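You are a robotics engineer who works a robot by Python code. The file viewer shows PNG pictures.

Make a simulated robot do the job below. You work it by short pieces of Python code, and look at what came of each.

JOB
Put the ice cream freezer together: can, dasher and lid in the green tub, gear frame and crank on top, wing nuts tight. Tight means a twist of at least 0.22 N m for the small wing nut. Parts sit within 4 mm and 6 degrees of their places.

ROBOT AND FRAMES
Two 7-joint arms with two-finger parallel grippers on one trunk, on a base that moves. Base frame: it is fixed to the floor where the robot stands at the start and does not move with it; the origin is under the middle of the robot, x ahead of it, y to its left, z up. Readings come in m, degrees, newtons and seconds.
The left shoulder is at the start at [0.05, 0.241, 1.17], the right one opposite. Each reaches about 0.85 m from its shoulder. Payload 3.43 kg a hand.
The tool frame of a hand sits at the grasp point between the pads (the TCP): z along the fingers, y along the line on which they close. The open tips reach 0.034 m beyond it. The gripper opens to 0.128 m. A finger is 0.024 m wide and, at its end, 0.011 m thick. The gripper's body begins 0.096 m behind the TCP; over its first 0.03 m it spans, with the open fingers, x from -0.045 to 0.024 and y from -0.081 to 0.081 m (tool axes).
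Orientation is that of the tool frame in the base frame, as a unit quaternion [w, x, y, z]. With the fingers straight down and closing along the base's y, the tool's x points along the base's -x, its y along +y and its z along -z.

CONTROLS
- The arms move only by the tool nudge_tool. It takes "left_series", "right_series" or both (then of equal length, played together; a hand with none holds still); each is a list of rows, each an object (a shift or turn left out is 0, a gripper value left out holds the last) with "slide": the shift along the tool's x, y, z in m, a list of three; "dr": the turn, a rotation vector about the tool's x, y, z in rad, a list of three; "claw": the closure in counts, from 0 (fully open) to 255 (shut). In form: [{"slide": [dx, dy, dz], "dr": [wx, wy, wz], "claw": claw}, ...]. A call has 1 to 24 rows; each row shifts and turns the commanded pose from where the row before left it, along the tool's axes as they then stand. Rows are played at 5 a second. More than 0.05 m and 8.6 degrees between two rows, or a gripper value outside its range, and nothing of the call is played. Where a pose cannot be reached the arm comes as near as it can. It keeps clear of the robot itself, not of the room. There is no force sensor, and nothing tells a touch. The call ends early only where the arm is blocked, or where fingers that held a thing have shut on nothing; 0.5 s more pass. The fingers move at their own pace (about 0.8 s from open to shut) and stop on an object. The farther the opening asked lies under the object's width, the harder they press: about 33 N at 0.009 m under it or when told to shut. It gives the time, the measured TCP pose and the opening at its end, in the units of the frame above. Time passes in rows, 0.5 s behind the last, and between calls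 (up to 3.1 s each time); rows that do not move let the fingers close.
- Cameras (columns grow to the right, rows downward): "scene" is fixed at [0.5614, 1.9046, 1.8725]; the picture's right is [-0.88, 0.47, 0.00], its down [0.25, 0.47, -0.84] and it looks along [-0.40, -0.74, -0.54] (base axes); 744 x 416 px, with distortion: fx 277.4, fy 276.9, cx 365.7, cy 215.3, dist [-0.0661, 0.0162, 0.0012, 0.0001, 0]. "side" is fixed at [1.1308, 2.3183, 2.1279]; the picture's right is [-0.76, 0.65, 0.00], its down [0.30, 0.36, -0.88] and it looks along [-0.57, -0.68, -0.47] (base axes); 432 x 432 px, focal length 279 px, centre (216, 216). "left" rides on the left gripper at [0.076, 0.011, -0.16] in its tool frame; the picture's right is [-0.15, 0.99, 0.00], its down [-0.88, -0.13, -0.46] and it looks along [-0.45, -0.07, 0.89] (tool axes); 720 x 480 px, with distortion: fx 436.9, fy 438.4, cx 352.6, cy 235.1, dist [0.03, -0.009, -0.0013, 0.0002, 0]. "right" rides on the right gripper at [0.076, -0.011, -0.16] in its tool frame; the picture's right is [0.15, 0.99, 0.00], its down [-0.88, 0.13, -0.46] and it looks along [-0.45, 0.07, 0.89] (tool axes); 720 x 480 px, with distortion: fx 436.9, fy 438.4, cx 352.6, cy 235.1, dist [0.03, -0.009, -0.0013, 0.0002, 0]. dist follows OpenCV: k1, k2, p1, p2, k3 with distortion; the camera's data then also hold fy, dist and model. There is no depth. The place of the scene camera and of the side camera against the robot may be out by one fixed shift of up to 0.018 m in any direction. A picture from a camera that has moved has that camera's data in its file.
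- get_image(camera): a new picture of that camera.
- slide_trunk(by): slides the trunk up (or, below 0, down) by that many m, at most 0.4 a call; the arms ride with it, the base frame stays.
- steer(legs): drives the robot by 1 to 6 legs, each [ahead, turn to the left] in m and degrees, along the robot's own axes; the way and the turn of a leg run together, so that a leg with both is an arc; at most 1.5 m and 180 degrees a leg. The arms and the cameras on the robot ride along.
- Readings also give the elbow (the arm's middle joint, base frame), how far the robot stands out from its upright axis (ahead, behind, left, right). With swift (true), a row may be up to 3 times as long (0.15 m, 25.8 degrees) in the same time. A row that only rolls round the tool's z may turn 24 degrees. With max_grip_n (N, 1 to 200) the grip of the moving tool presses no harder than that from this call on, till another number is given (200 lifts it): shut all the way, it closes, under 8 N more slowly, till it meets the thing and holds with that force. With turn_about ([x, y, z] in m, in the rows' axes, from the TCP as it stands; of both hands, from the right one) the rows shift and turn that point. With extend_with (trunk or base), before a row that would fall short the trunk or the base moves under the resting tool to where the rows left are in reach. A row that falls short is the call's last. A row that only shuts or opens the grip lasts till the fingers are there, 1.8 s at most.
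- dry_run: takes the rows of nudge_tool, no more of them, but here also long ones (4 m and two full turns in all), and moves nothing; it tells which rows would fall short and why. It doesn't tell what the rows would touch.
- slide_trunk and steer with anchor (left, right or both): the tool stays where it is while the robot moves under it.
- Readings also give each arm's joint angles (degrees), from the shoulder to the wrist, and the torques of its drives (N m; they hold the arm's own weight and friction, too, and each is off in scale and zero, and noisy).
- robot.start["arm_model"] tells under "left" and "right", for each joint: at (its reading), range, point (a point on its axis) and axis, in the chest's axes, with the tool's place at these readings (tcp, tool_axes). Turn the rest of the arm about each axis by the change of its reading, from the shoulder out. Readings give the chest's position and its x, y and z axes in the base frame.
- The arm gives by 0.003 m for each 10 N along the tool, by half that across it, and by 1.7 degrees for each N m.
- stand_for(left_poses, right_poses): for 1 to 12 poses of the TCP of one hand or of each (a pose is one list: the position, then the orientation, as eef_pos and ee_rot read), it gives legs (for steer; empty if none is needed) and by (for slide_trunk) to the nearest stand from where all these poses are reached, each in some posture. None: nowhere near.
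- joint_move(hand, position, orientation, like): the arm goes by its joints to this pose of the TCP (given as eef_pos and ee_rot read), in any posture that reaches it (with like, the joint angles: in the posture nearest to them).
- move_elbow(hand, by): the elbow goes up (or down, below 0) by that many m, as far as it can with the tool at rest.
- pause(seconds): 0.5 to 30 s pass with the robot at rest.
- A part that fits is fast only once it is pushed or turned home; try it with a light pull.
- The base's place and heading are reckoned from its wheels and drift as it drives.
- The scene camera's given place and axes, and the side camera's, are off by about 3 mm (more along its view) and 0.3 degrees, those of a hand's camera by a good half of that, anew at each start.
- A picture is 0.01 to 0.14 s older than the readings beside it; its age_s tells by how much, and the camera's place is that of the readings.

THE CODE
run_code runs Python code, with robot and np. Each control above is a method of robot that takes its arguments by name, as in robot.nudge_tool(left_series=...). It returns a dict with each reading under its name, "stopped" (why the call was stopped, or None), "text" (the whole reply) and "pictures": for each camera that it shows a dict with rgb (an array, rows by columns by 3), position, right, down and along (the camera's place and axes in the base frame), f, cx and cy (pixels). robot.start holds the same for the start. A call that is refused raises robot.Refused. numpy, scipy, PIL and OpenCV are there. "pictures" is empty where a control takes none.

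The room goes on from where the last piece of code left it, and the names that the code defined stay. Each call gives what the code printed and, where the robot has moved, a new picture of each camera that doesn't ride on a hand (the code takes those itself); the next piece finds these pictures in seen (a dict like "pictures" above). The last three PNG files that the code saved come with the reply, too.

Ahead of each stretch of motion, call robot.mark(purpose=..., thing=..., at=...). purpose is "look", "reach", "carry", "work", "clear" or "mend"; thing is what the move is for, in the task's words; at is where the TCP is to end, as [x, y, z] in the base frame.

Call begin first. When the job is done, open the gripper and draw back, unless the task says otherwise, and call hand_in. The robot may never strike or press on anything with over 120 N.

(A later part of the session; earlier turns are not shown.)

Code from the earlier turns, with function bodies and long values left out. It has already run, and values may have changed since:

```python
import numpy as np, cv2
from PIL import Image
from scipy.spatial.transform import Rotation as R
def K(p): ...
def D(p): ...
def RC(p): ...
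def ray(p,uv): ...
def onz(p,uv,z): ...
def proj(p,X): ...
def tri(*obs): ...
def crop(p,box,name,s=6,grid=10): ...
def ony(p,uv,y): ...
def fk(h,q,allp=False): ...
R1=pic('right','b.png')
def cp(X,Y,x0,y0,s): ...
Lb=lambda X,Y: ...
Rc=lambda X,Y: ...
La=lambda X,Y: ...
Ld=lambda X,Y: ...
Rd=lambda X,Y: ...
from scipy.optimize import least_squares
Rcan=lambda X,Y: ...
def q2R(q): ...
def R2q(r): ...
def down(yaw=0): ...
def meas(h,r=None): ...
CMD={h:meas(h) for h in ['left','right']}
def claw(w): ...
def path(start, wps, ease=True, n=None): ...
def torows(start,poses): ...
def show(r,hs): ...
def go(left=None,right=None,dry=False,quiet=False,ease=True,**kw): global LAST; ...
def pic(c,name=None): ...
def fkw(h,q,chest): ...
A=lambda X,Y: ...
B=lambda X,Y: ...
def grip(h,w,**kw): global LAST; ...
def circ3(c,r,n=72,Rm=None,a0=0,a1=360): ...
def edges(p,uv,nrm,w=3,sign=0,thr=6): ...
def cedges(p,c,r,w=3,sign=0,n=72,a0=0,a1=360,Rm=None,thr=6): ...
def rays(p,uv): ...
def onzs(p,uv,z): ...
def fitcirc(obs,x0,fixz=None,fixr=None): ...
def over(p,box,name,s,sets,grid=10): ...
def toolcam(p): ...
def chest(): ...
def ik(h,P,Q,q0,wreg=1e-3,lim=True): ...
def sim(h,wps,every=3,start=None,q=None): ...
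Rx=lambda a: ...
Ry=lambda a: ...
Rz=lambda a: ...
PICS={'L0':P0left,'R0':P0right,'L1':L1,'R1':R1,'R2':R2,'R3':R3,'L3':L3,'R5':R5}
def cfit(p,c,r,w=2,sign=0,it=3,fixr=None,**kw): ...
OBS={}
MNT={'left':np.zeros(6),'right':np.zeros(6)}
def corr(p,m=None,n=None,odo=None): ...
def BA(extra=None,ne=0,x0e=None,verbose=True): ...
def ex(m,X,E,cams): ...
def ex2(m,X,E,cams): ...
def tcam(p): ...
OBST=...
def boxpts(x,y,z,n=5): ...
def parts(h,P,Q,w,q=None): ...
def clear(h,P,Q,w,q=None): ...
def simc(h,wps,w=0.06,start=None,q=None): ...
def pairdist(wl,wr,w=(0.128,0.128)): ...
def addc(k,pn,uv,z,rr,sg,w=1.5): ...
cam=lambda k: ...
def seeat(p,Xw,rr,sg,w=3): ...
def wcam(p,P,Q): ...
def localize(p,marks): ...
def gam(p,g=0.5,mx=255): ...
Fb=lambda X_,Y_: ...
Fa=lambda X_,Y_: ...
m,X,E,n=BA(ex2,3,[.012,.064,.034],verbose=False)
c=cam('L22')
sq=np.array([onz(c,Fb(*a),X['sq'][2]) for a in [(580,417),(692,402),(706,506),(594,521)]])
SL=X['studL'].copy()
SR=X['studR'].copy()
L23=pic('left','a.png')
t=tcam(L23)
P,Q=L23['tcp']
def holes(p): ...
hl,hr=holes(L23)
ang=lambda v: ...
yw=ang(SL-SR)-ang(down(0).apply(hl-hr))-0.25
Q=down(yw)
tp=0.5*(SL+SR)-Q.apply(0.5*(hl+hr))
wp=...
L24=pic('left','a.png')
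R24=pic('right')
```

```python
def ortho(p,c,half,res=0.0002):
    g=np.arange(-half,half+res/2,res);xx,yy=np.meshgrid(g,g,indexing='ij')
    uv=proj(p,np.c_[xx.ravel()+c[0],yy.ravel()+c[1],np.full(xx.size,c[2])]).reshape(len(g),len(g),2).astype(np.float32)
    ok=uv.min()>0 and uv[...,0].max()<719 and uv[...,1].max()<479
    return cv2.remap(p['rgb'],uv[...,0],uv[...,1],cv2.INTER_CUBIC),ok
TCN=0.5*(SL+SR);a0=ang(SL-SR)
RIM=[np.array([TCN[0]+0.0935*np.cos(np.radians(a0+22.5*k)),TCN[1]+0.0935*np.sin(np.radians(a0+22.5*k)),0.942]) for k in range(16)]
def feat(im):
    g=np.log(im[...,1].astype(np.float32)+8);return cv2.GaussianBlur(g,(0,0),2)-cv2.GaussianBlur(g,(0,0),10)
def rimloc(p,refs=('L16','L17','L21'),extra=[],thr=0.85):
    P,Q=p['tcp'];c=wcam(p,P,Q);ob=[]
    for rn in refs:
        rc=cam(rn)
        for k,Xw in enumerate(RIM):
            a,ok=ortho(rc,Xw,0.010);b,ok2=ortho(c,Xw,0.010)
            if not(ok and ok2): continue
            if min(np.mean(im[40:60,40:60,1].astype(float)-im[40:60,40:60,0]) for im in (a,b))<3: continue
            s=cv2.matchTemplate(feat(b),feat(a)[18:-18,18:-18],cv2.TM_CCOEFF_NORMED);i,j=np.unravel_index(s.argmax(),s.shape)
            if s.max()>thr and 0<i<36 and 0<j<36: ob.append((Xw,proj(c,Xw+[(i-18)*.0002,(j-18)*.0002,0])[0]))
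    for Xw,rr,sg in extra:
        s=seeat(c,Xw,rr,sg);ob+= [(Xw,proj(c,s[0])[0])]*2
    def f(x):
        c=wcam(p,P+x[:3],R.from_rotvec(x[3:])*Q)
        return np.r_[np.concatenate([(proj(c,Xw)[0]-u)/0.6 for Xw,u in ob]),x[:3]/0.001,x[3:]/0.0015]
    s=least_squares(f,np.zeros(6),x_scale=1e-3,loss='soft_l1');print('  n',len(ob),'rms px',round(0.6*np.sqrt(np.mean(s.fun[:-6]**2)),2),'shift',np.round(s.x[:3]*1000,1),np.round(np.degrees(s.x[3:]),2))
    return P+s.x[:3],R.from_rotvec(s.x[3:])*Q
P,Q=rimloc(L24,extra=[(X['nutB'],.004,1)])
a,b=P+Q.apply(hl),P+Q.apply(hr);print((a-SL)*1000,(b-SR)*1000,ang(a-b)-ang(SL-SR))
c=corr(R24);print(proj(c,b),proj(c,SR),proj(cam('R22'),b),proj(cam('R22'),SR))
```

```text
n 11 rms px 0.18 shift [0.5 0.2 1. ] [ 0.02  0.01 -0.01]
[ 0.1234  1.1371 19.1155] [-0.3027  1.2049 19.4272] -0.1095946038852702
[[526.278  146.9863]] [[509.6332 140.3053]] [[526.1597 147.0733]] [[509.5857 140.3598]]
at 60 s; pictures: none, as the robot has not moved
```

```python
c0=CMD['left'][0]+[-0.0003,-0.0008,0]
go(left=[dict(p=c0+[0,0,-0.005],n=1,b=0.002),dict(p=c0+[0,0,-0.016],v=0.006)])
L25=pic('left','a.png');R25=pic('right');crop(R25,(460,70,720,230),'b.png',5)
hl2,hr2=holes(L25);print(hl2,hr2)
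P,Q=rimloc(L25,extra=[(X['nutB'],.004,1)])
a,b=P+Q.apply(hl2),P+Q.apply(hr2);print((a-SL)*1000,(b-SR)*1000,ang(a-b)-ang(SL-SR))
```

```text
left pos [0.5995 0.0951 1.0138] err mm [0.6 1.2 0.8] rot err [0.   0.   0.15] w 0.0598
   q [117.2, 31.1, -105.0, 114.3, 111.1, -80.6, 75.3] tau [18.75, 0.61, 11.24, -3.25, 0.24, -0.14, -0.07] elbow [0.5218, 0.3845, 1.2919]
   t 61.9 chest [0.222, -0.0001, 1.1713] stopped None
[-0.0027  0.1121  0.0488] [-0.0017 -0.1124  0.0488]
  n 13 rms px 0.19 shift [-0.7  0.4  1.3] [-0.01  0.07  0.1 ]
[-0.8196  0.7187  3.3669] [-0.9017  0.7644  3.3468] -0.021611810996162717
at 62 s; pictures: scene, side, a.png, b.png
```

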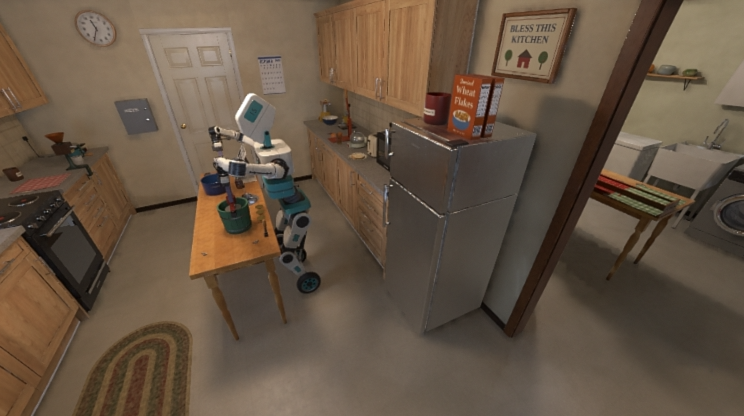

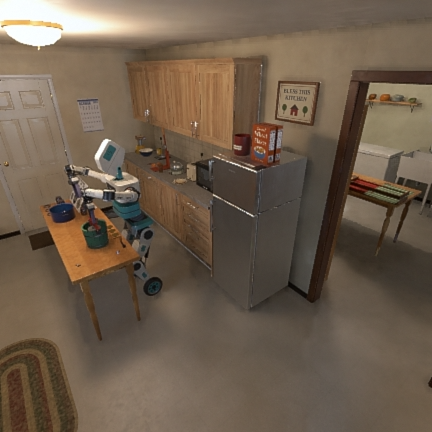

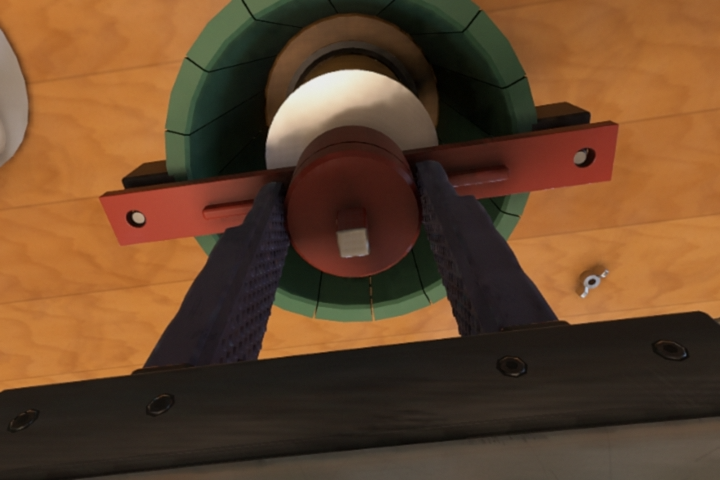

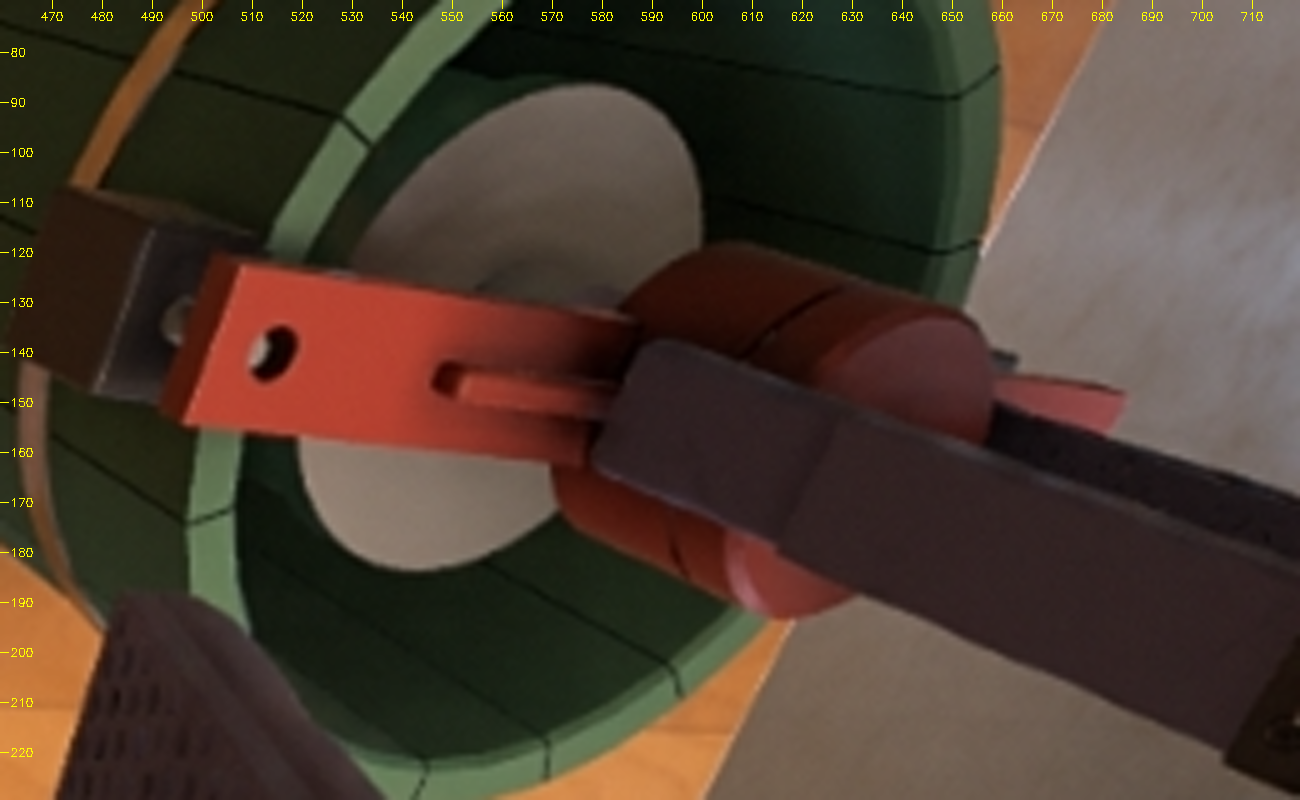

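```python
c0=CMD['left'][0]+[0.0005,-0.0005,0]
go(left=[dict(p=c0+[0,0,-0.022],v=0.006)])
L26=pic('left','a.png');R26=pic('right');crop(R26,(460,70,720,230),'b.png',5)
P,Q=localize(L26,[(SL,.0031,-1),(SR,.0031,-1)])
a,b=P+Q.apply(hl2),P+Q.apply(hr2);print((a-SL)*1000,(b-SR)*1000)
```

```text
left pos [0.5987 0.0942 0.9986] err mm [-0.7  0.8  7.6] rot err [ 0.11 -0.12  0.03] w 0.0598
   q [115.4, 30.6, -106.0, 115.0, 108.7, -79.0, 76.4] tau [10.67, -0.9, 5.44, -1.22, 0.34, 0.06, -0.12] elbow [0.5268, 0.382, 1.2851]
   t 63.1 chest [0.2228, -0.0004, 1.1719] stopped None
  mark [0.6 0.4 0. ] (np.float64(0.0031), 0.03, 36)
  mark [-0.4  1.   0. ] (np.float64(0.003), 0.05, 36)
  shift [-0.2 -0.5  0.4] [-0.06  0.    0.14]
[ -0.8728  -0.9968 -12.6164] [ -1.269   -0.9311 -12.9058]
at 63 s; pictures: scene, side, a.png, b.png
```

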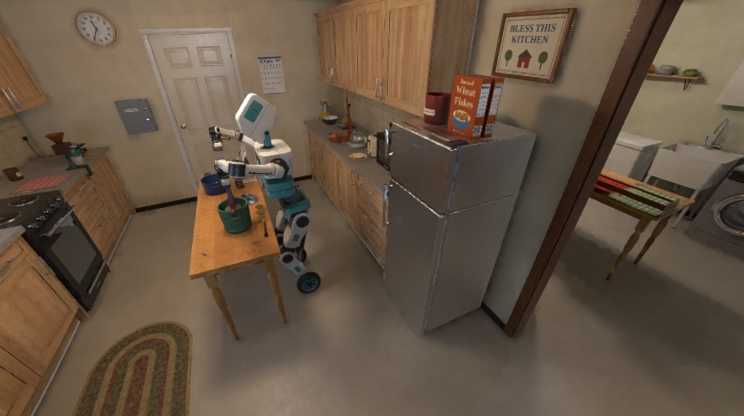

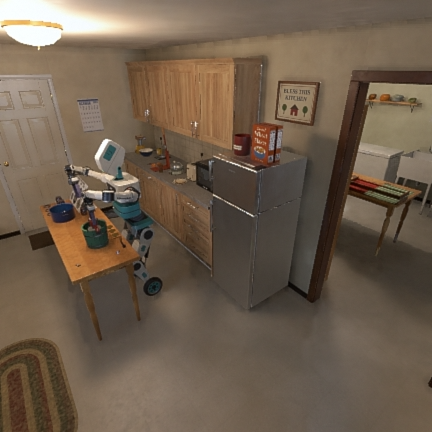

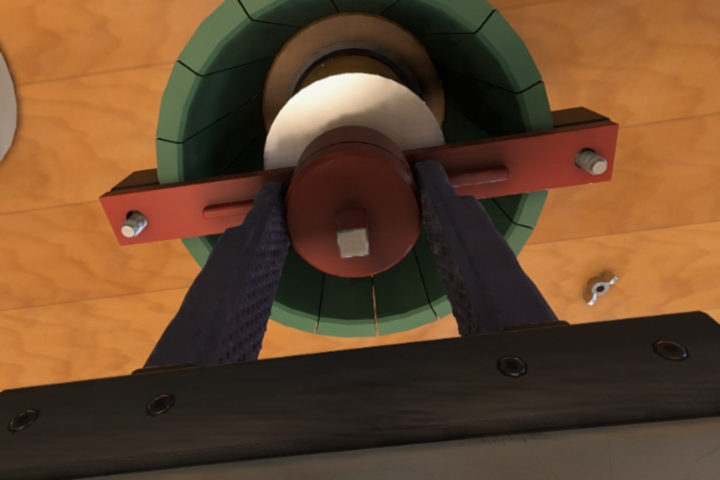

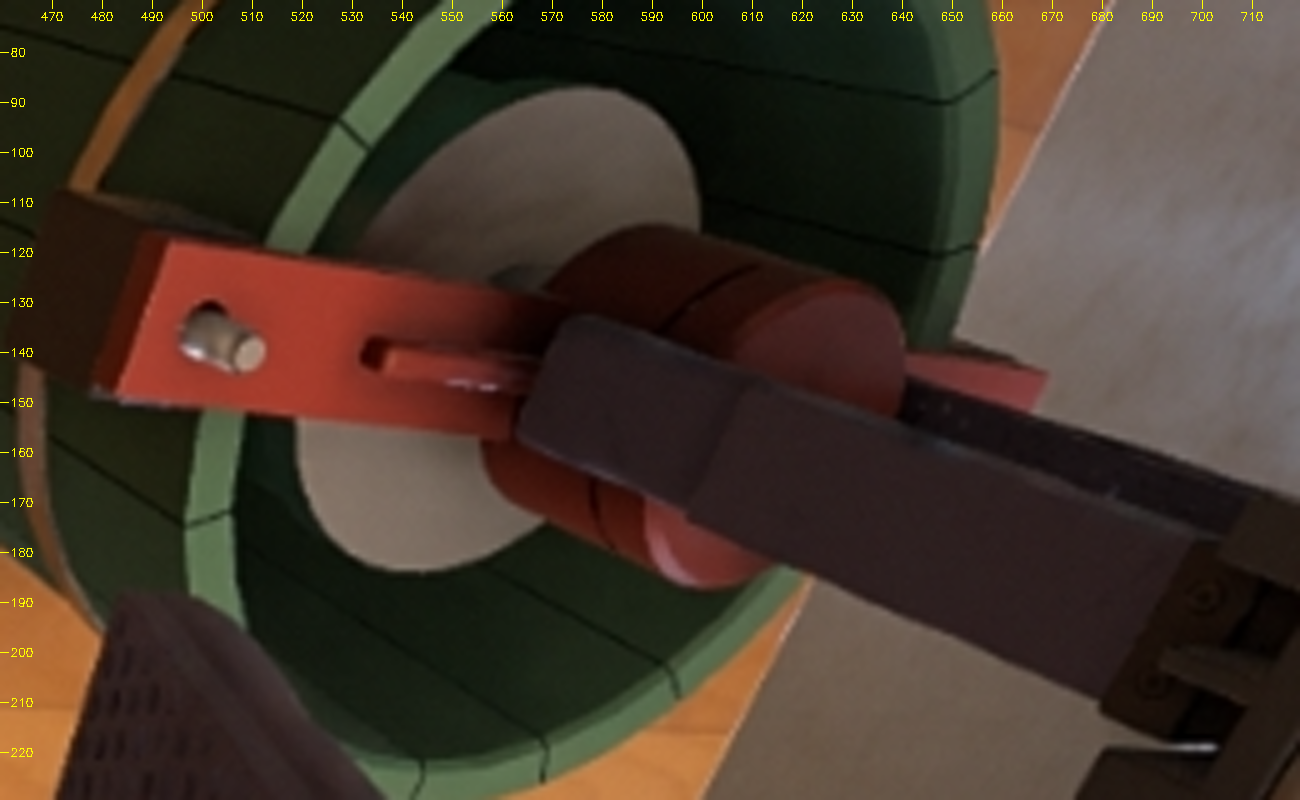

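```python
robot.mark(purpose='clear',thing='gear frame',at=[0.60,0.095,1.06])
go(left=[dict(p=CMD['left'][0]+[0,0,0.006],w=0.085,n=2)],quiet=True)
L27=pic('left','a.png')
cam=lambda k:corr(PICS[k],None,n[k],[-0.0011,0,-0.0005] if k in('L0','R0') else None)
a=crop(gam(P0left,.7),(370,75,410,115),'b.png',10);b=crop(gam(P0right,.6),(540,200,580,240),'b.png',10);c=crop(gam(R1,.6),(612,30,652,70),'b.png',10);Image.fromarray(np.hstack([a,b,c])).save('b.png')
print('knob',tri((cam('L0'),(302.3,105)),(cam('R1'),(574.5,28))))
for yw in (-97.6,82.4):
    wp=[dict(p=[0.60,0.10,1.065],b=0.03),dict(p=[0.49,0.29,1.03],R=down(yw*.75),b=0.06),dict(p=[0.45,0.294,0.88],R=down(yw)),dict(p=[0.45,0.294,0.797])]
    simc('left',wp,0.06);go(left=wp,dry=True)
```

```text
knob (array([0.4376, 0.1959, 0.8237]), [array([0.4, 0.8]), array([ 0., -1.])])
IK fail row 12 0.0652754840485484
IK fail row 13 0.1151241570831194
IK fail row 14 0.13608204565794838
IK fail row 15 0.10963209921309762
IK fail row 16 0.03571410217770489
{'body': (0.065, 'tub', 16), 'cam': (0.152, 'blkL', 17), 'fing': (0.004, 'table', 17), 'wrist': (0.109, 'tub', 17), 'fore': (0.133, 'tub', 17)} 
  q end [ -23.   41.    0.  143.   40. -109.  -64.] min [ -23.   31. -104.  113.   40. -115.  -64.] max [121.  81.   2. 144. 116. -81.  75.]
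18 rows: left hand would fall short: row 13, 14, 15, 16, 17, 18 (row 13: joint 4 at its end (1 is at the shoulder); short by 0.033 m and 6.0 degrees; another posture of the arm reaches the last pose; with extend_with the robot looks for a place from which the rows are in reach)
IK fail row 12 0.07514221563605243
IK fail row 13 0.11982332693313344
IK fail row 14 0.13659977055007105
IK fail row 15 0.10757767575899828
IK fail row 16 0.034841380784438554
{'body': (0.075, 'blkL', 16), 'cam': (0.077, 'tub', 17), 'fing': (0.004, 'table', 17), 'wrist': (0.109, 'tub', 17), 'fore': (0.133, 'tub', 17)} 
  q end [ -23.   41.    0.  143.   40. -110.  116.] min [ -23.   31. -113.  113.   40. -115.   73.] max [133.  79.   2. 144. 117. -81. 135.]
18 rows: left hand would fall short: row 13, 14, 15, 16, 17 (row 13: joint 4 at its end (1 is at the shoulder); short by 0.036 m and 5.0 degrees; another posture of the arm reaches the last pose; with extend_with the robot looks for a place from which the rows are in reach)
at 64 s; pictures: scene, side, a.png, b.png
```

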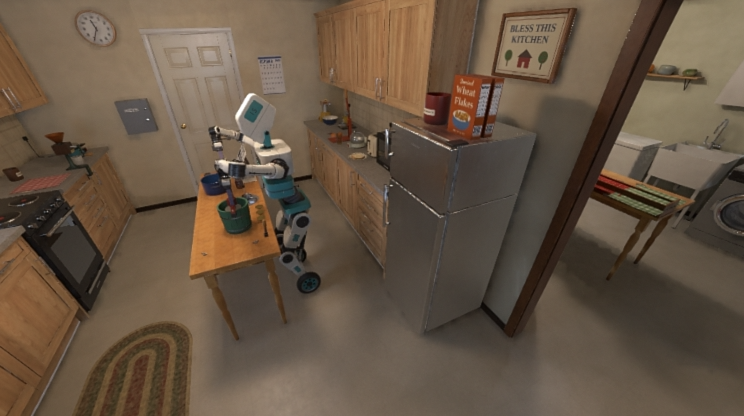

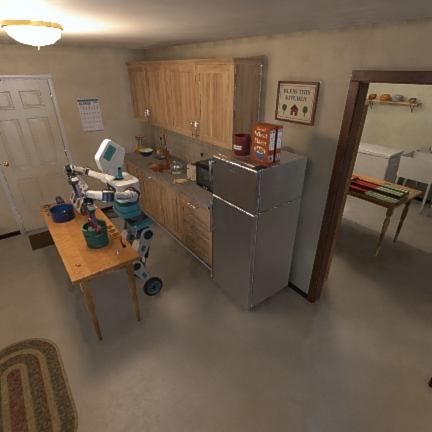

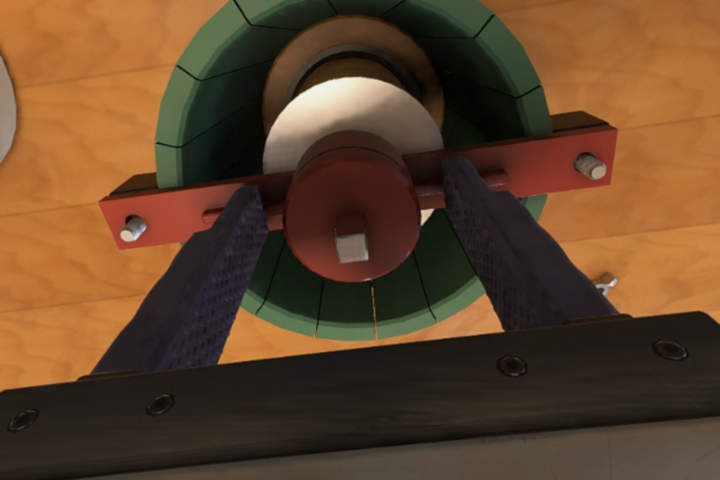

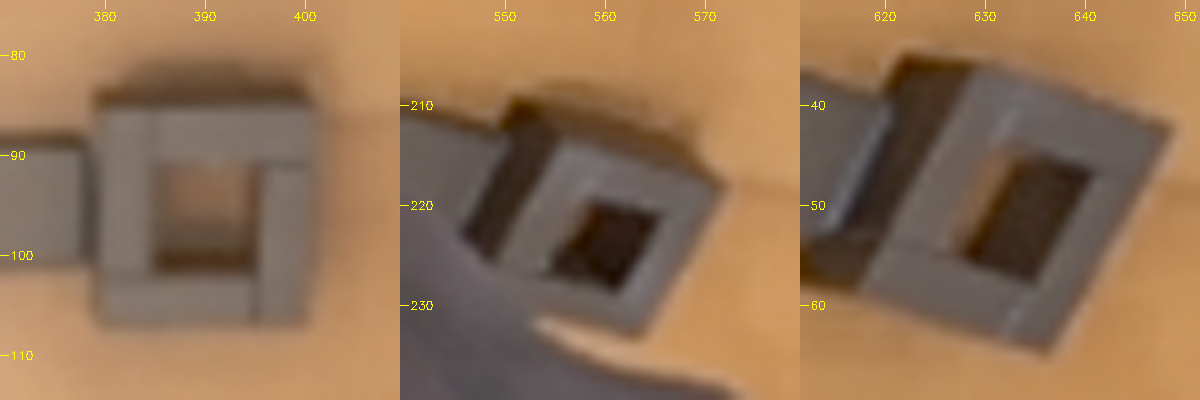

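```python
cs=[tri((cam('L0'),cp(*a,370,75,10)),(cam('R0'),cp(b[0]-400,b[1],540,200,10)),(cam('R1'),cp(c[0]-800,c[1],612,30,10))) for a,b,c in [((96,111),(560,138),(978,63)),((312,108),(728,184),(1174,128)),((310,325),(641,339),(1053,355)),((96,327),(482,296),(857,290))]]
for c in cs: print(c)
cs=np.array([c[0] for c in cs]);HUB=cs.mean(0);e=np.roll(cs,-1,0)-cs;print(HUB,np.linalg.norm(e,axis=1),[ang(v) for v in e])
ca=np.mean([(ang(v)+45)%90-45 for v in e]);print(ca)
SQ=np.array([*(TCN[:2]+[-0.001,-0.001]),1.005])
OBST['gear']=(TCN[:2],0.032,0.986);OBST['sq']=(TCN[:2],0.009,1.006);OBST['blkL']=(SL[:2],0.022,0.951);OBST['blkR']=(SR[:2],0.022,0.951)
for tl in (20,25):
    Rc_=Rz(ca)*Rx(-tl)*down(90);pc=np.array([HUB[0],HUB[1],0.773])-Rc_.apply([0,0,0.028])
    wp=[dict(p=[0.60,0.10,1.07],b=0.025),dict(p=[0.52,0.31,1.04],R=Rz(ca)*Rx(-tl*.7)*down(65),b=0.06),dict(p=pc+[0.005,0.02,0.07],R=Rc_),dict(p=pc)]
    q=simc('left',wp,0.06);go(left=wp,dry=True)
    Rp=Rz(a0-180-ca)*Rc_;pp=np.array([SQ[0],SQ[1],0.999])-Rp.apply([0,0,0.028])
    wp2=[dict(p=pc+[0.02,0.02,0.1]),dict(p=[0.52,0.31,1.05],R=Rz(-25)*Rc_),dict(p=pp+[0,0,0.04],R=Rp),dict(p=pp)]
    simc('left',wp2,0.03,start=(pc,Rc_),q=q);go(left=wp+wp2,dry=True)
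```

```text
(array([0.4366, 0.283 , 0.7765]), [array([-0.1,  0.3]), array([ 0. , -0.3]), array([0.2, 0.1])])
(array([0.4399, 0.3083, 0.7765]), [array([-0.1,  0.2]), array([-0.1, -0.3]), array([0.3, 0.1])])
(array([0.4648, 0.3057, 0.7762]), [array([-0.1,  0.3]), array([-0. , -0.3]), array([0.3, 0.1])])
(array([0.4611, 0.2801, 0.777 ]), [array([-0.1,  0.4]), array([-0.4, -0.5]), array([0.7, 0.2])])
[0.4506 0.2943 0.7765] [0.0255 0.025  0.0259 0.0247] [np.float64(82.3976807971038), np.float64(-6.02796440905349), np.float64(-98.20222562126871), np.float64(173.17510054897264)]
-7.16435217106144
{'body': (0.101, 'blkL', 17), 'cam': (0.117, 'tub', 17), 'fing': (-0.003, 'gear', 0), 'wrist': (0.135, 'sq', 0), 'fore': (0.177, 'blkL', 17)} 
  q end [ 108.  100. -142.  133.   82.  -58.  114.] min [ 108.   31. -142.  112.   82.  -93.   73.] max [ 128.  108. -101.  137.  119.  -58.  114.]
18 rows: every row is in reach
{'body': (0.102, 'blkL', 0), 'cam': (0.124, 'tub', 0), 'fing': (0.003, 'gear', 16), 'wrist': (0.143, 'sq', 16), 'fore': (0.184, 'blkL', 0)} 
  q end [ 110.   25. -103.   93.  126.  -94.   62.] min [ 109.   25. -138.   92.   85.  -98.   62.] max [ 127.  106. -102.  136.  130.  -63.  113.]
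34 rows: every row is in reach
{'body': (0.107, 'sq', 0), 'cam': (0.13, 'tub', 17), 'fing': (-0.003, 'gear', 0), 'wrist': (0.136, 'sq', 0), 'fore': (0.189, 'blkL', 17)} 
  q end [ 108.  102. -142.  129.   90.  -57.  105.] min [ 108.   31. -142.  112.   90.  -93.   73.] max [ 127.  109. -101.  134.  119.  -57.  105.]
18 rows: every row is in reach
{'body': (0.11, 'blkL', 0), 'cam': (0.136, 'tub', 0), 'fing': (0.002, 'gear', 16), 'wrist': (0.143, 'sq', 16), 'fore': (0.195, 'blkL', 0)} 
  q end [ 109.   23. -104.   87.  129.  -98.   59.] min [ 109.   23. -138.   86.   92. -101.   59.] max [ 126.  108. -103.  132.  133.  -62.  107.]
34 rows: every row is in reach
at 64 s; pictures: scene, side
```

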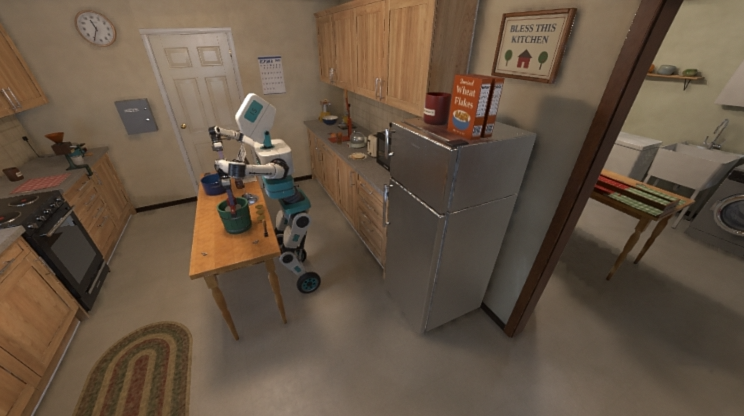

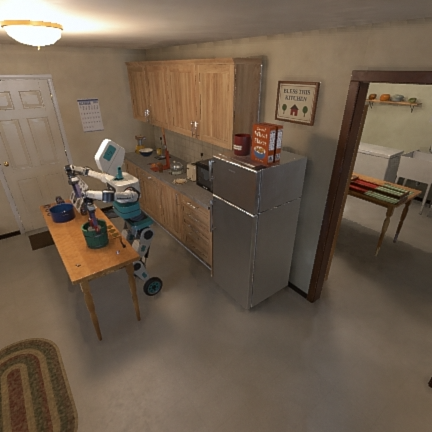

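```python
tl=22
Rc_=Rz(ca)*Rx(-tl)*down(90);pc=np.array([HUB[0],HUB[1],0.770])-Rc_.apply([0,0,0.030])
wp=[dict(p=[0.60,0.097,1.075],b=0.02),dict(p=[0.52,0.31,1.04],R=Rz(ca)*Rx(-tl*.7)*down(65),b=0.06,w=0.055),dict(p=pc+[0.002,0.008,0.05],R=Rc_)]
simc('left',wp,0.085);r=go(left=wp+[dict(p=pc)],dry=True)
if 'every row is in reach' in r['text']:
    robot.mark(purpose='reach',thing='crank',at=[float(x) for x in pc])
    go(left=wp)
    L28=pic('left','a.png');R28=pic('right');crop(R28,(460,70,720,230),'b.png',5)
```

```text
{'body': (0.105, 'blkL', 15), 'cam': (0.147, 'tub', 16), 'fing': (0.01, 'gear', 0), 'wrist': (0.135, 'sq', 0), 'fore': (0.201, 'sq', 0)} 
  q end [ 110.  107. -132.  135.   91.  -70.  109.] min [ 110.   31. -132.  112.   91.  -93.   73.] max [ 127.  107. -101.  136.  119.  -70.  109.]
18 rows: every row is in reach
left pos [0.454  0.3134 0.8503] err mm [-0.  -0.   2.5] rot err [-0.13 -0.   -0.1 ] w 0.0548
   q [101.6, 105.7, -124.0, 135.1, 92.7, -67.8, 109.0] tau [2.66, -1.8, 6.75, 2.67, 0.51, 0.05, 0.04] elbow [0.2106, 0.5453, 1.1467]
   t 68.0 chest [0.2233, -0.0003, 1.1712] stopped None
at 68 s; pictures: scene, side, a.png, b.png
```

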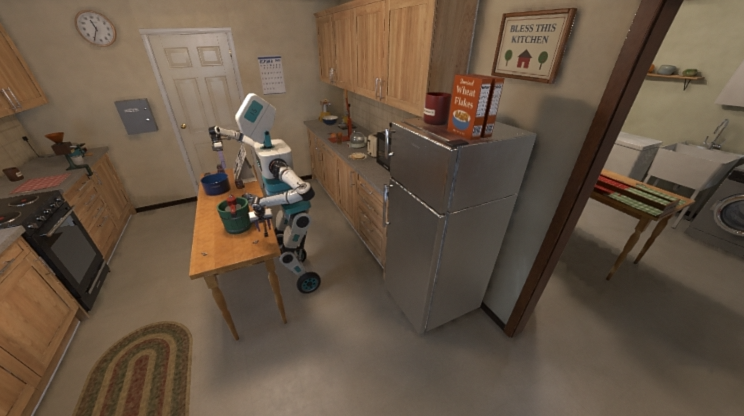

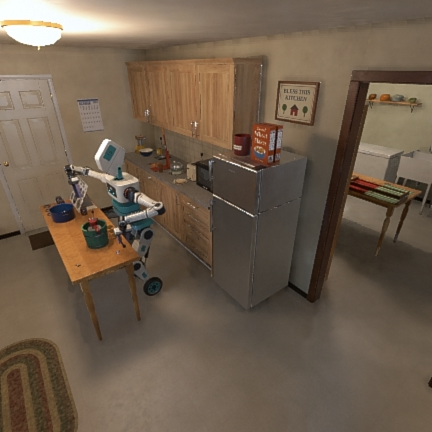

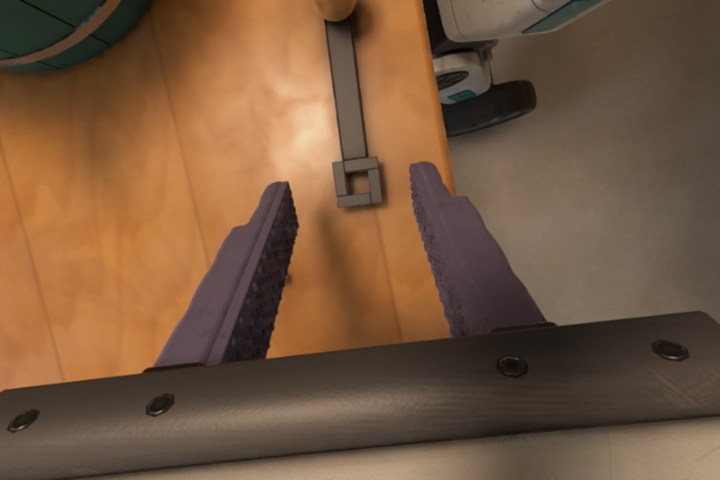

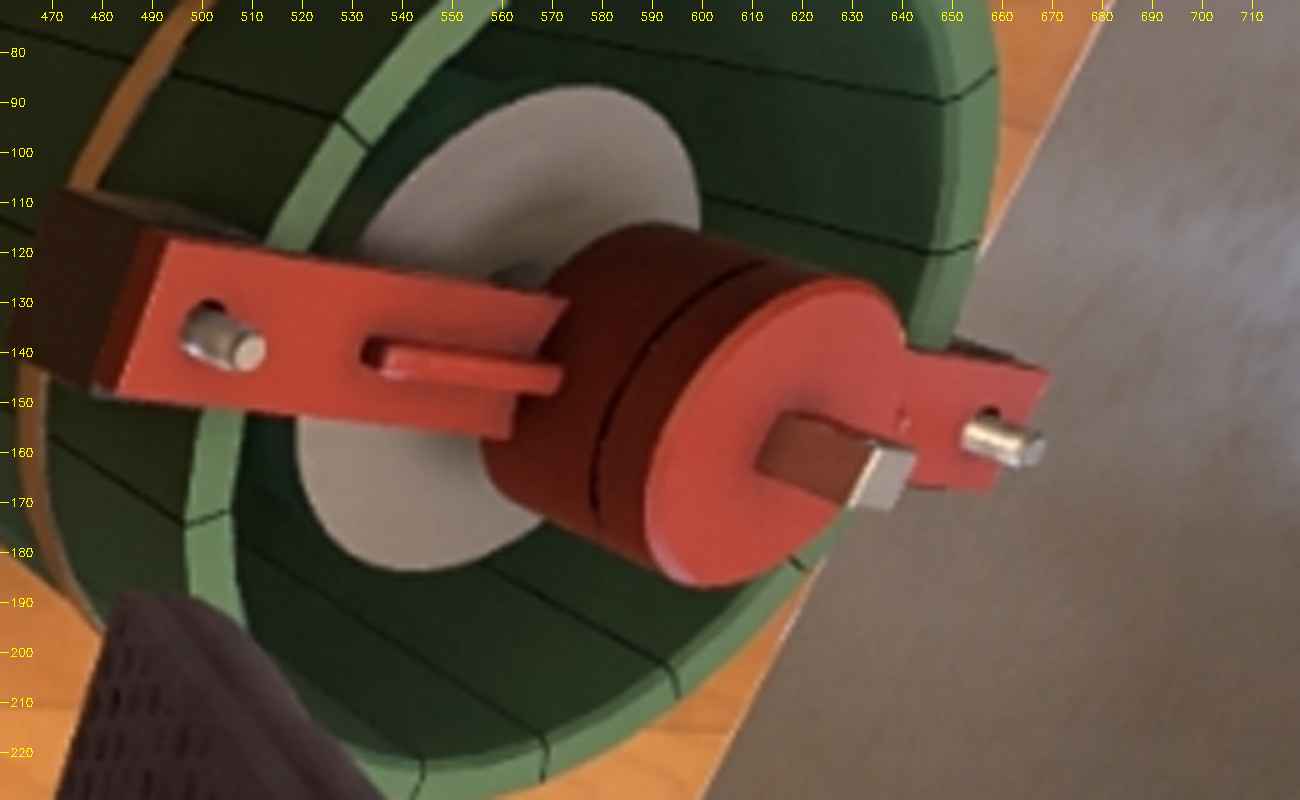

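```python
def sqpts(c,half,a,nn=9,fr=0.8):
    t=np.linspace(-fr,fr,nn)*half;P=[];N=[]
    for k in range(4):
        Z=Rz(a+90*k);P.append(Z.apply(np.c_[np.full(nn,half),t,0*t]));N.append(Z.apply(np.tile([1.,0,0],(nn,1))))
    return np.vstack(P)+c,np.vstack(N)
def sqfit(p,c,half,a,w=3,sign=0,it=3,sides=(0,1,2,3)):
    x=np.array([c[0],c[1],half,a])
    for i in range(it):
        P,N=sqpts([x[0],x[1],c[2]],x[2],x[3]);uv=proj(p,P);nr=proj(p,P+N*1e-4)-uv;E=[]
        for k in sides:
            e=edges(p,uv[9*k:9*k+9],nr[9*k:9*k+9],w if i==0 else 1.5,sign,3)
            if len(e): E.append((k,onzs(p,e,c[2])))
        f=lambda x:np.concatenate([(e[:,:2]-x[:2])@Rz(x[3]+90*k).apply([1,0,0])[:2]-x[2] for k,e in E])
        s=least_squares(f,x,x_scale=[1e-3,1e-3,1e-3,1],loss='soft_l1',f_scale=1e-4);x=s.x
    return np.array([x[0],x[1],c[2]]),round(x[2],4),round(x[3],2),round(np.median(np.abs(s.fun))*1000,2)
c=wcam(L28,*L28['tcp'])
o=sqfit(c,HUB,0.0126,ca);i_=sqfit(c,o[0],0.0066,ca);print(o,i_)
print(sqfit(corr(L28),HUB,0.0126,ca))
a=onz(c,(326.5,30),0.766);b=onz(c,(343,155),0.766);print(ang(b-a));a=onz(c,(351,30),0.766);b=onz(c,(367,155),0.766);print(ang(b-a))
over(c,(315,130,405,220),'a.png',9,[sqpts(*o[:3])[0],sqpts(*i_[:3])[0]])
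```

```text
(array([0.4501, 0.2931, 0.7765]), np.float64(0.0127), np.float64(-7.76), np.float64(0.05)) (array([0.4502, 0.293 , 0.7765]), np.float64(0.0065), np.float64(-7.8), np.float64(0.07))
(array([0.4501, 0.2949, 0.7765]), np.float64(0.0127), np.float64(-7.57), np.float64(0.06))
82.41508219482446
82.51160991177656
at 68 s; pictures: a.png
```

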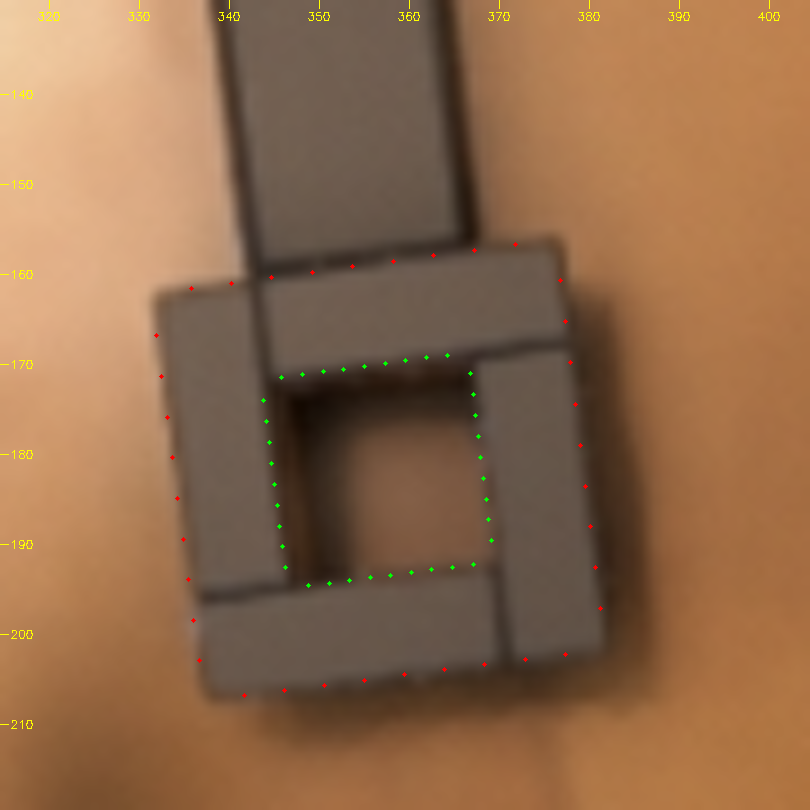

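```python
ca=-7.55
Rc_=Rz(ca)*Rx(-tl)*down(90);pc=np.array([0.4503,0.294,0.7695])-Rc_.apply([0,0,0.030])
go(left=[dict(p=pc,R=Rc_,v=0.02)])
grip('left',0.0)
L29=pic('left','a.png');c=wcam(L29,*L29['tcp'])
o=sqfit(c,HUB,0.0065,ca,5,1);print(o)
over(c,(300,130,405,230),'b.png',8,[sqpts(*o[:3])[0]])
P,Q=L29['tcp'];hubt=Q.inv().apply(o[0]-P);print(hubt)
P,Q=localize(L27,[(SL,.0031,-1),(SR,.0031,-1)]);c=wcam(L27,P,Q);s=sqfit(c,SQ,0.006,a0-90,4,-1);print(s);SQ=s[0]
```

```text
left pos [0.4506 0.306  0.7986] err mm [-1.2  0.9  1.3] rot err [-0.13 -0.    0.29] w 0.0548
   q [87.8, 97.9, -124.4, 131.5, 87.2, -53.1, 110.3] tau [3.34, 0.17, 5.53, 2.85, 0.25, 0.09, 0.09] elbow [0.2491, 0.5502, 1.1606]
   t 69.2 chest [0.2234, -0.0003, 1.1708] stopped None
left pos [0.4506 0.306  0.7984] err mm [-1.2  0.9  1.1] rot err [-0.15 -0.08 -0.11] w 0.0256
   q [87.7, 97.9, -124.4, 131.4, 87.4, -53.1, 109.9] tau [3.86, 0.81, 6.03, 3.24, 0.32, 0.07, 0.05] elbow [0.2491, 0.5502, 1.1606]
   t 70.3 chest [0.2235, -0.0003, 1.1707] stopped None
(array([0.4491, 0.2936, 0.7765]), np.float64(0.0068), np.float64(-7.43), np.float64(0.07))
[ 0.0034 -0.0001  0.025 ]
  mark [ 0.1 -0.9  0. ] (np.float64(0.0031), 0.05, 36)
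  mark [-0.8  0.6  0. ] (np.float64(0.003), 0.02, 33)
  shift [-0.1  0.4  1.2] [-0.05  0.    0.13]
(array([0.6015, 0.0932, 1.005 ]), np.float64(0.0057), np.float64(-1.44), np.float64(0.09))
at 70 s; pictures: scene, side, a.png, b.png
```

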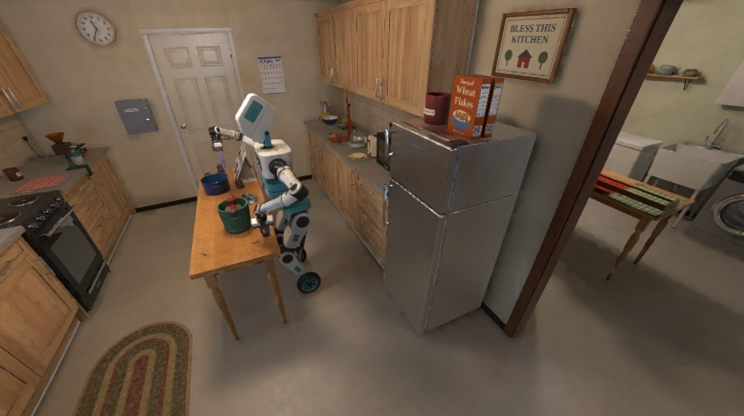

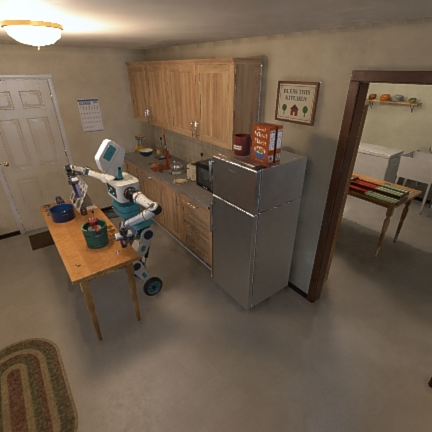

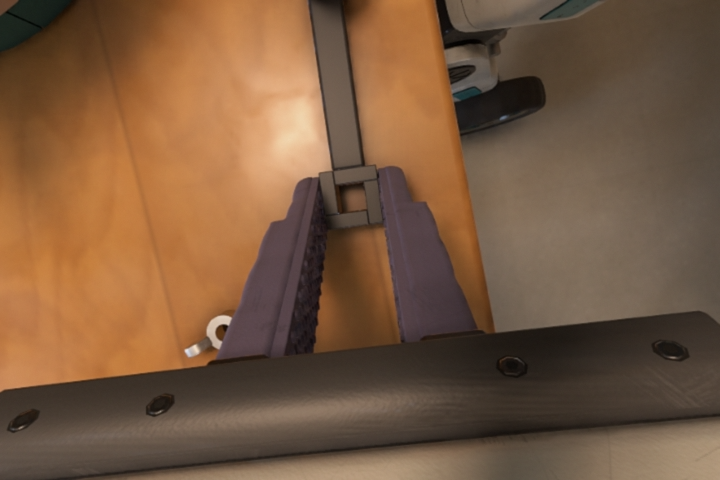

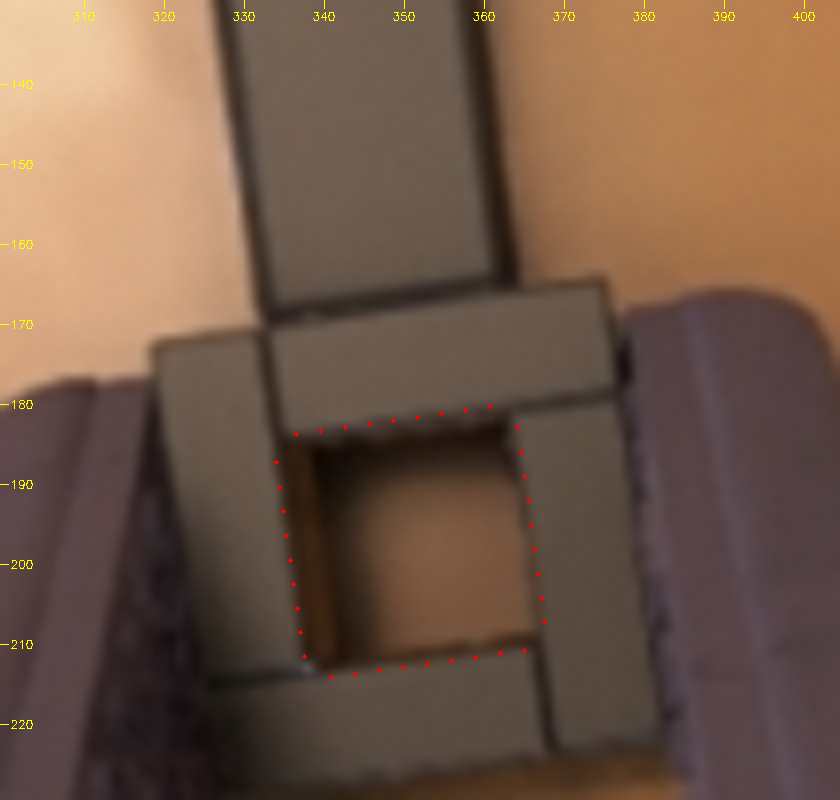

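```python
SQ=np.array([0.601,0.0933,1.005])
Rp=Rz(a0-180-0.2-ca)*Rc_;pp=np.array([SQ[0],SQ[1],1.028])-Rp.apply(hubt)
wp2=[dict(p=pc+[0.012,0.015,0.1],b=0.05),dict(p=[0.51,0.30,1.06],R=Rz(-25)*Rc_,b=0.06),dict(p=pp+[0,0.005,0.018],R=Rp,b=0.012),dict(p=pp,v=0.015)]
simc('left',wp2,0.03);r=go(left=wp2,dry=True)
if 'every row is in reach' in r['text']:
    robot.mark(purpose='carry',thing='crank',at=[float(x) for x in pp-[0,0,0.025]])
    go(left=wp2)
    L30=pic('left','a.png');R30=pic('right');crop(R30,(460,0,720,230),'b.png',4)
    crop(L30,(300,130,405,240),'c.png',8)
```

```text
{'body': (0.105, 'blkL', 0), 'cam': (0.129, 'tub', 0), 'fing': (0.011, 'sq', 17), 'wrist': (0.155, 'blkL', 0), 'fore': (0.188, 'blkL', 0)} 
  q end [ 103.   24.  -91.   89.  122. -105.   65.] min [  89.   24. -122.   88.   89. -107.   65.] max [111. 105. -90. 136. 127. -57. 110.]
18 rows: every row is in reach
left pos [0.613  0.0902 1.0484] err mm [-0.4 -2.4 -1.5] rot err [-0.03 -0.08  0.03] w 0.0256
   q [105.3, 24.3, -93.5, 89.0, 123.5, -103.2, 64.1] tau [18.37, 0.47, 9.15, -1.38, 0.53, -0.24, 0.07] elbow [0.5534, 0.3463, 1.2467]
   t 74.3 chest [0.2235, -0.0003, 1.171] stopped None
at 74 s; pictures: scene, side, a.png, b.png, c.png
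```

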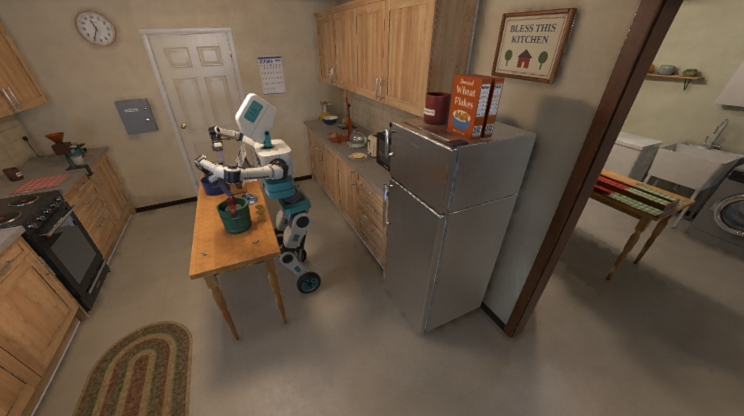

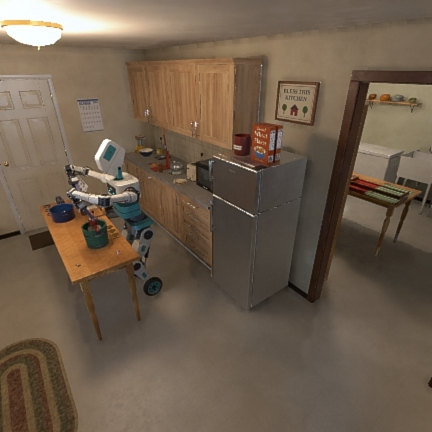

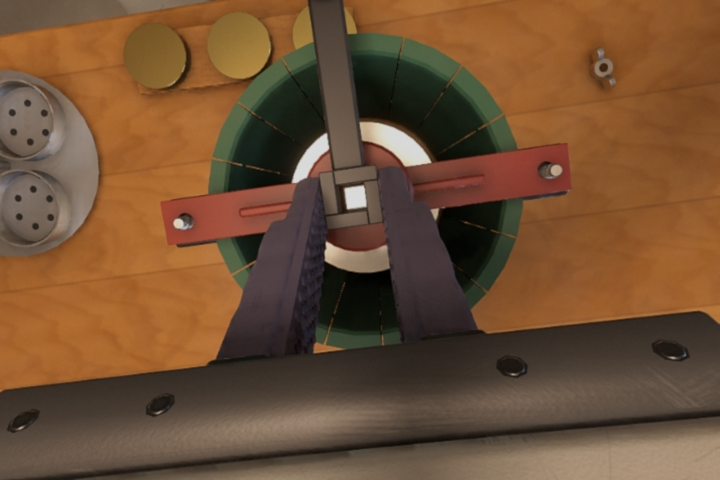

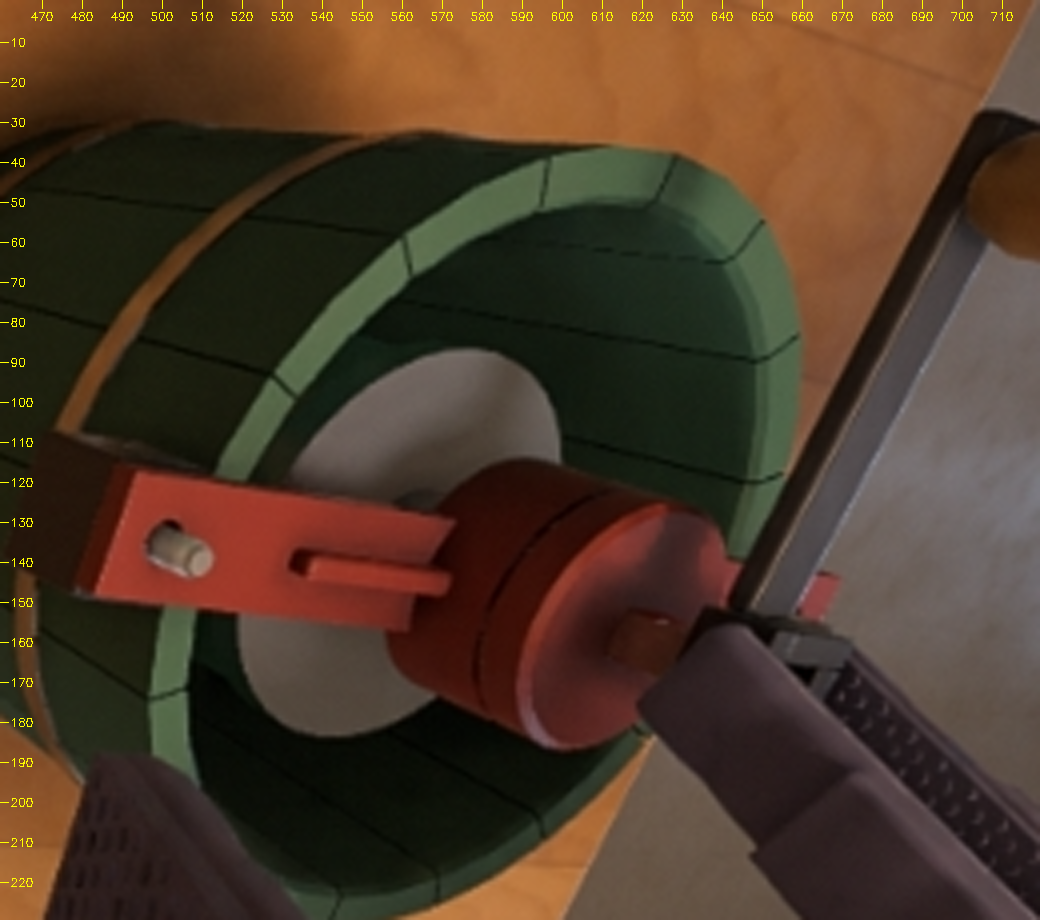

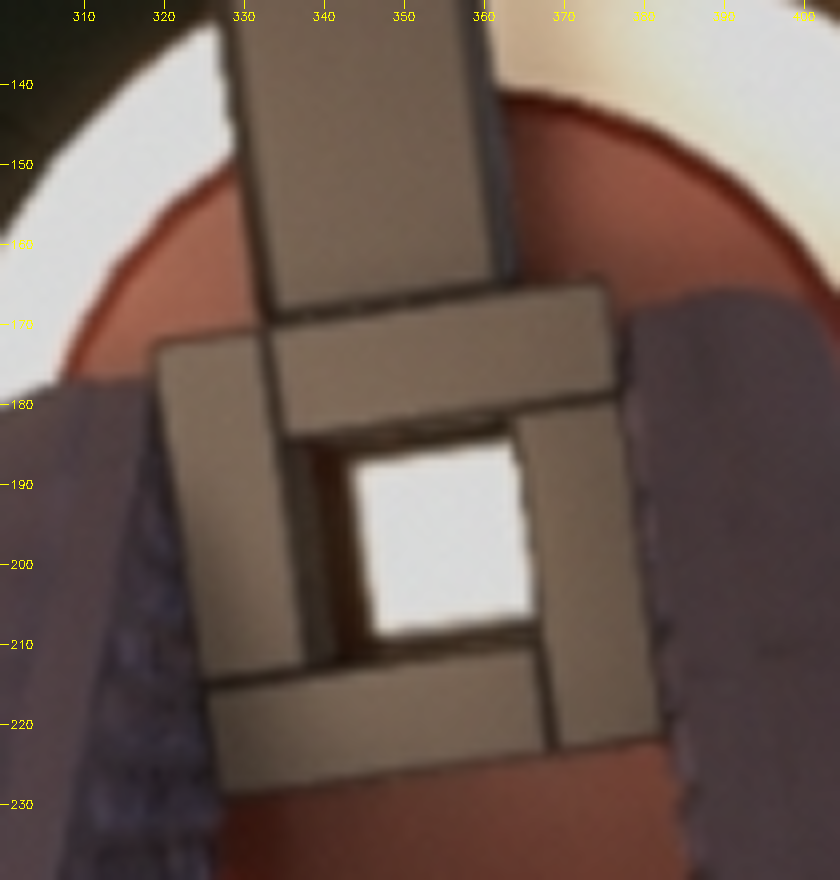

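```python
def crankoff(p,z=None):
    P,Q=localize(p,[(SL,.0031,-1),(SR,.0031,-1)]);c=wcam(p,P,Q);hw=P+Q.apply(hubt)
    h=sqfit(c,hw,0.0067,a0-90,1.2,1);s=sqfit(c,SQ,0.0056,a0-90,3,-1,sides=(0,2,3))
    hs=[seeat(c,np.array([*(S[:2]+[-.001,-.001]),0.950]),0.0049,1,1.5)[0] for S in (SL,SR)]
    print('hub',h,'\npeg',s,'\nframe mid',np.mean(hs,0),'ang',ang(hs[0]-hs[1])-90,'offset',(s[0]-h[0])*1000)
    over(c,(300,130,405,240),'c.png',8,[sqpts(*h[:3])[0],sqpts(*s[:3])[0],sqpts(h[0]-[0,0,.018],*h[1:3])[0]]);return s[0]-h[0]
d=crankoff(L30)
```

```text
mark [ 0.2 -1.5  0. ] (np.float64(0.0031), 0.03, 36)
  mark [-0.  -0.8  0. ] (np.float64(0.0031), 0.04, 36)
  shift [-0.1  1.1  0.7] [0.02 0.   0.03]
hub (array([0.6005, 0.092 , 1.0272]), np.float64(0.0068), np.float64(-3.7), np.float64(0.03)) 
peg (array([0.6007, 0.0932, 1.005 ]), np.float64(0.0054), np.float64(-3.74), np.float64(0.03)) 
frame mid [0.6001 0.0933 0.95  ] ang -3.7281700745122777 offset [  0.2846   1.1309 -22.2167]
at 74 s; pictures: c.png
```

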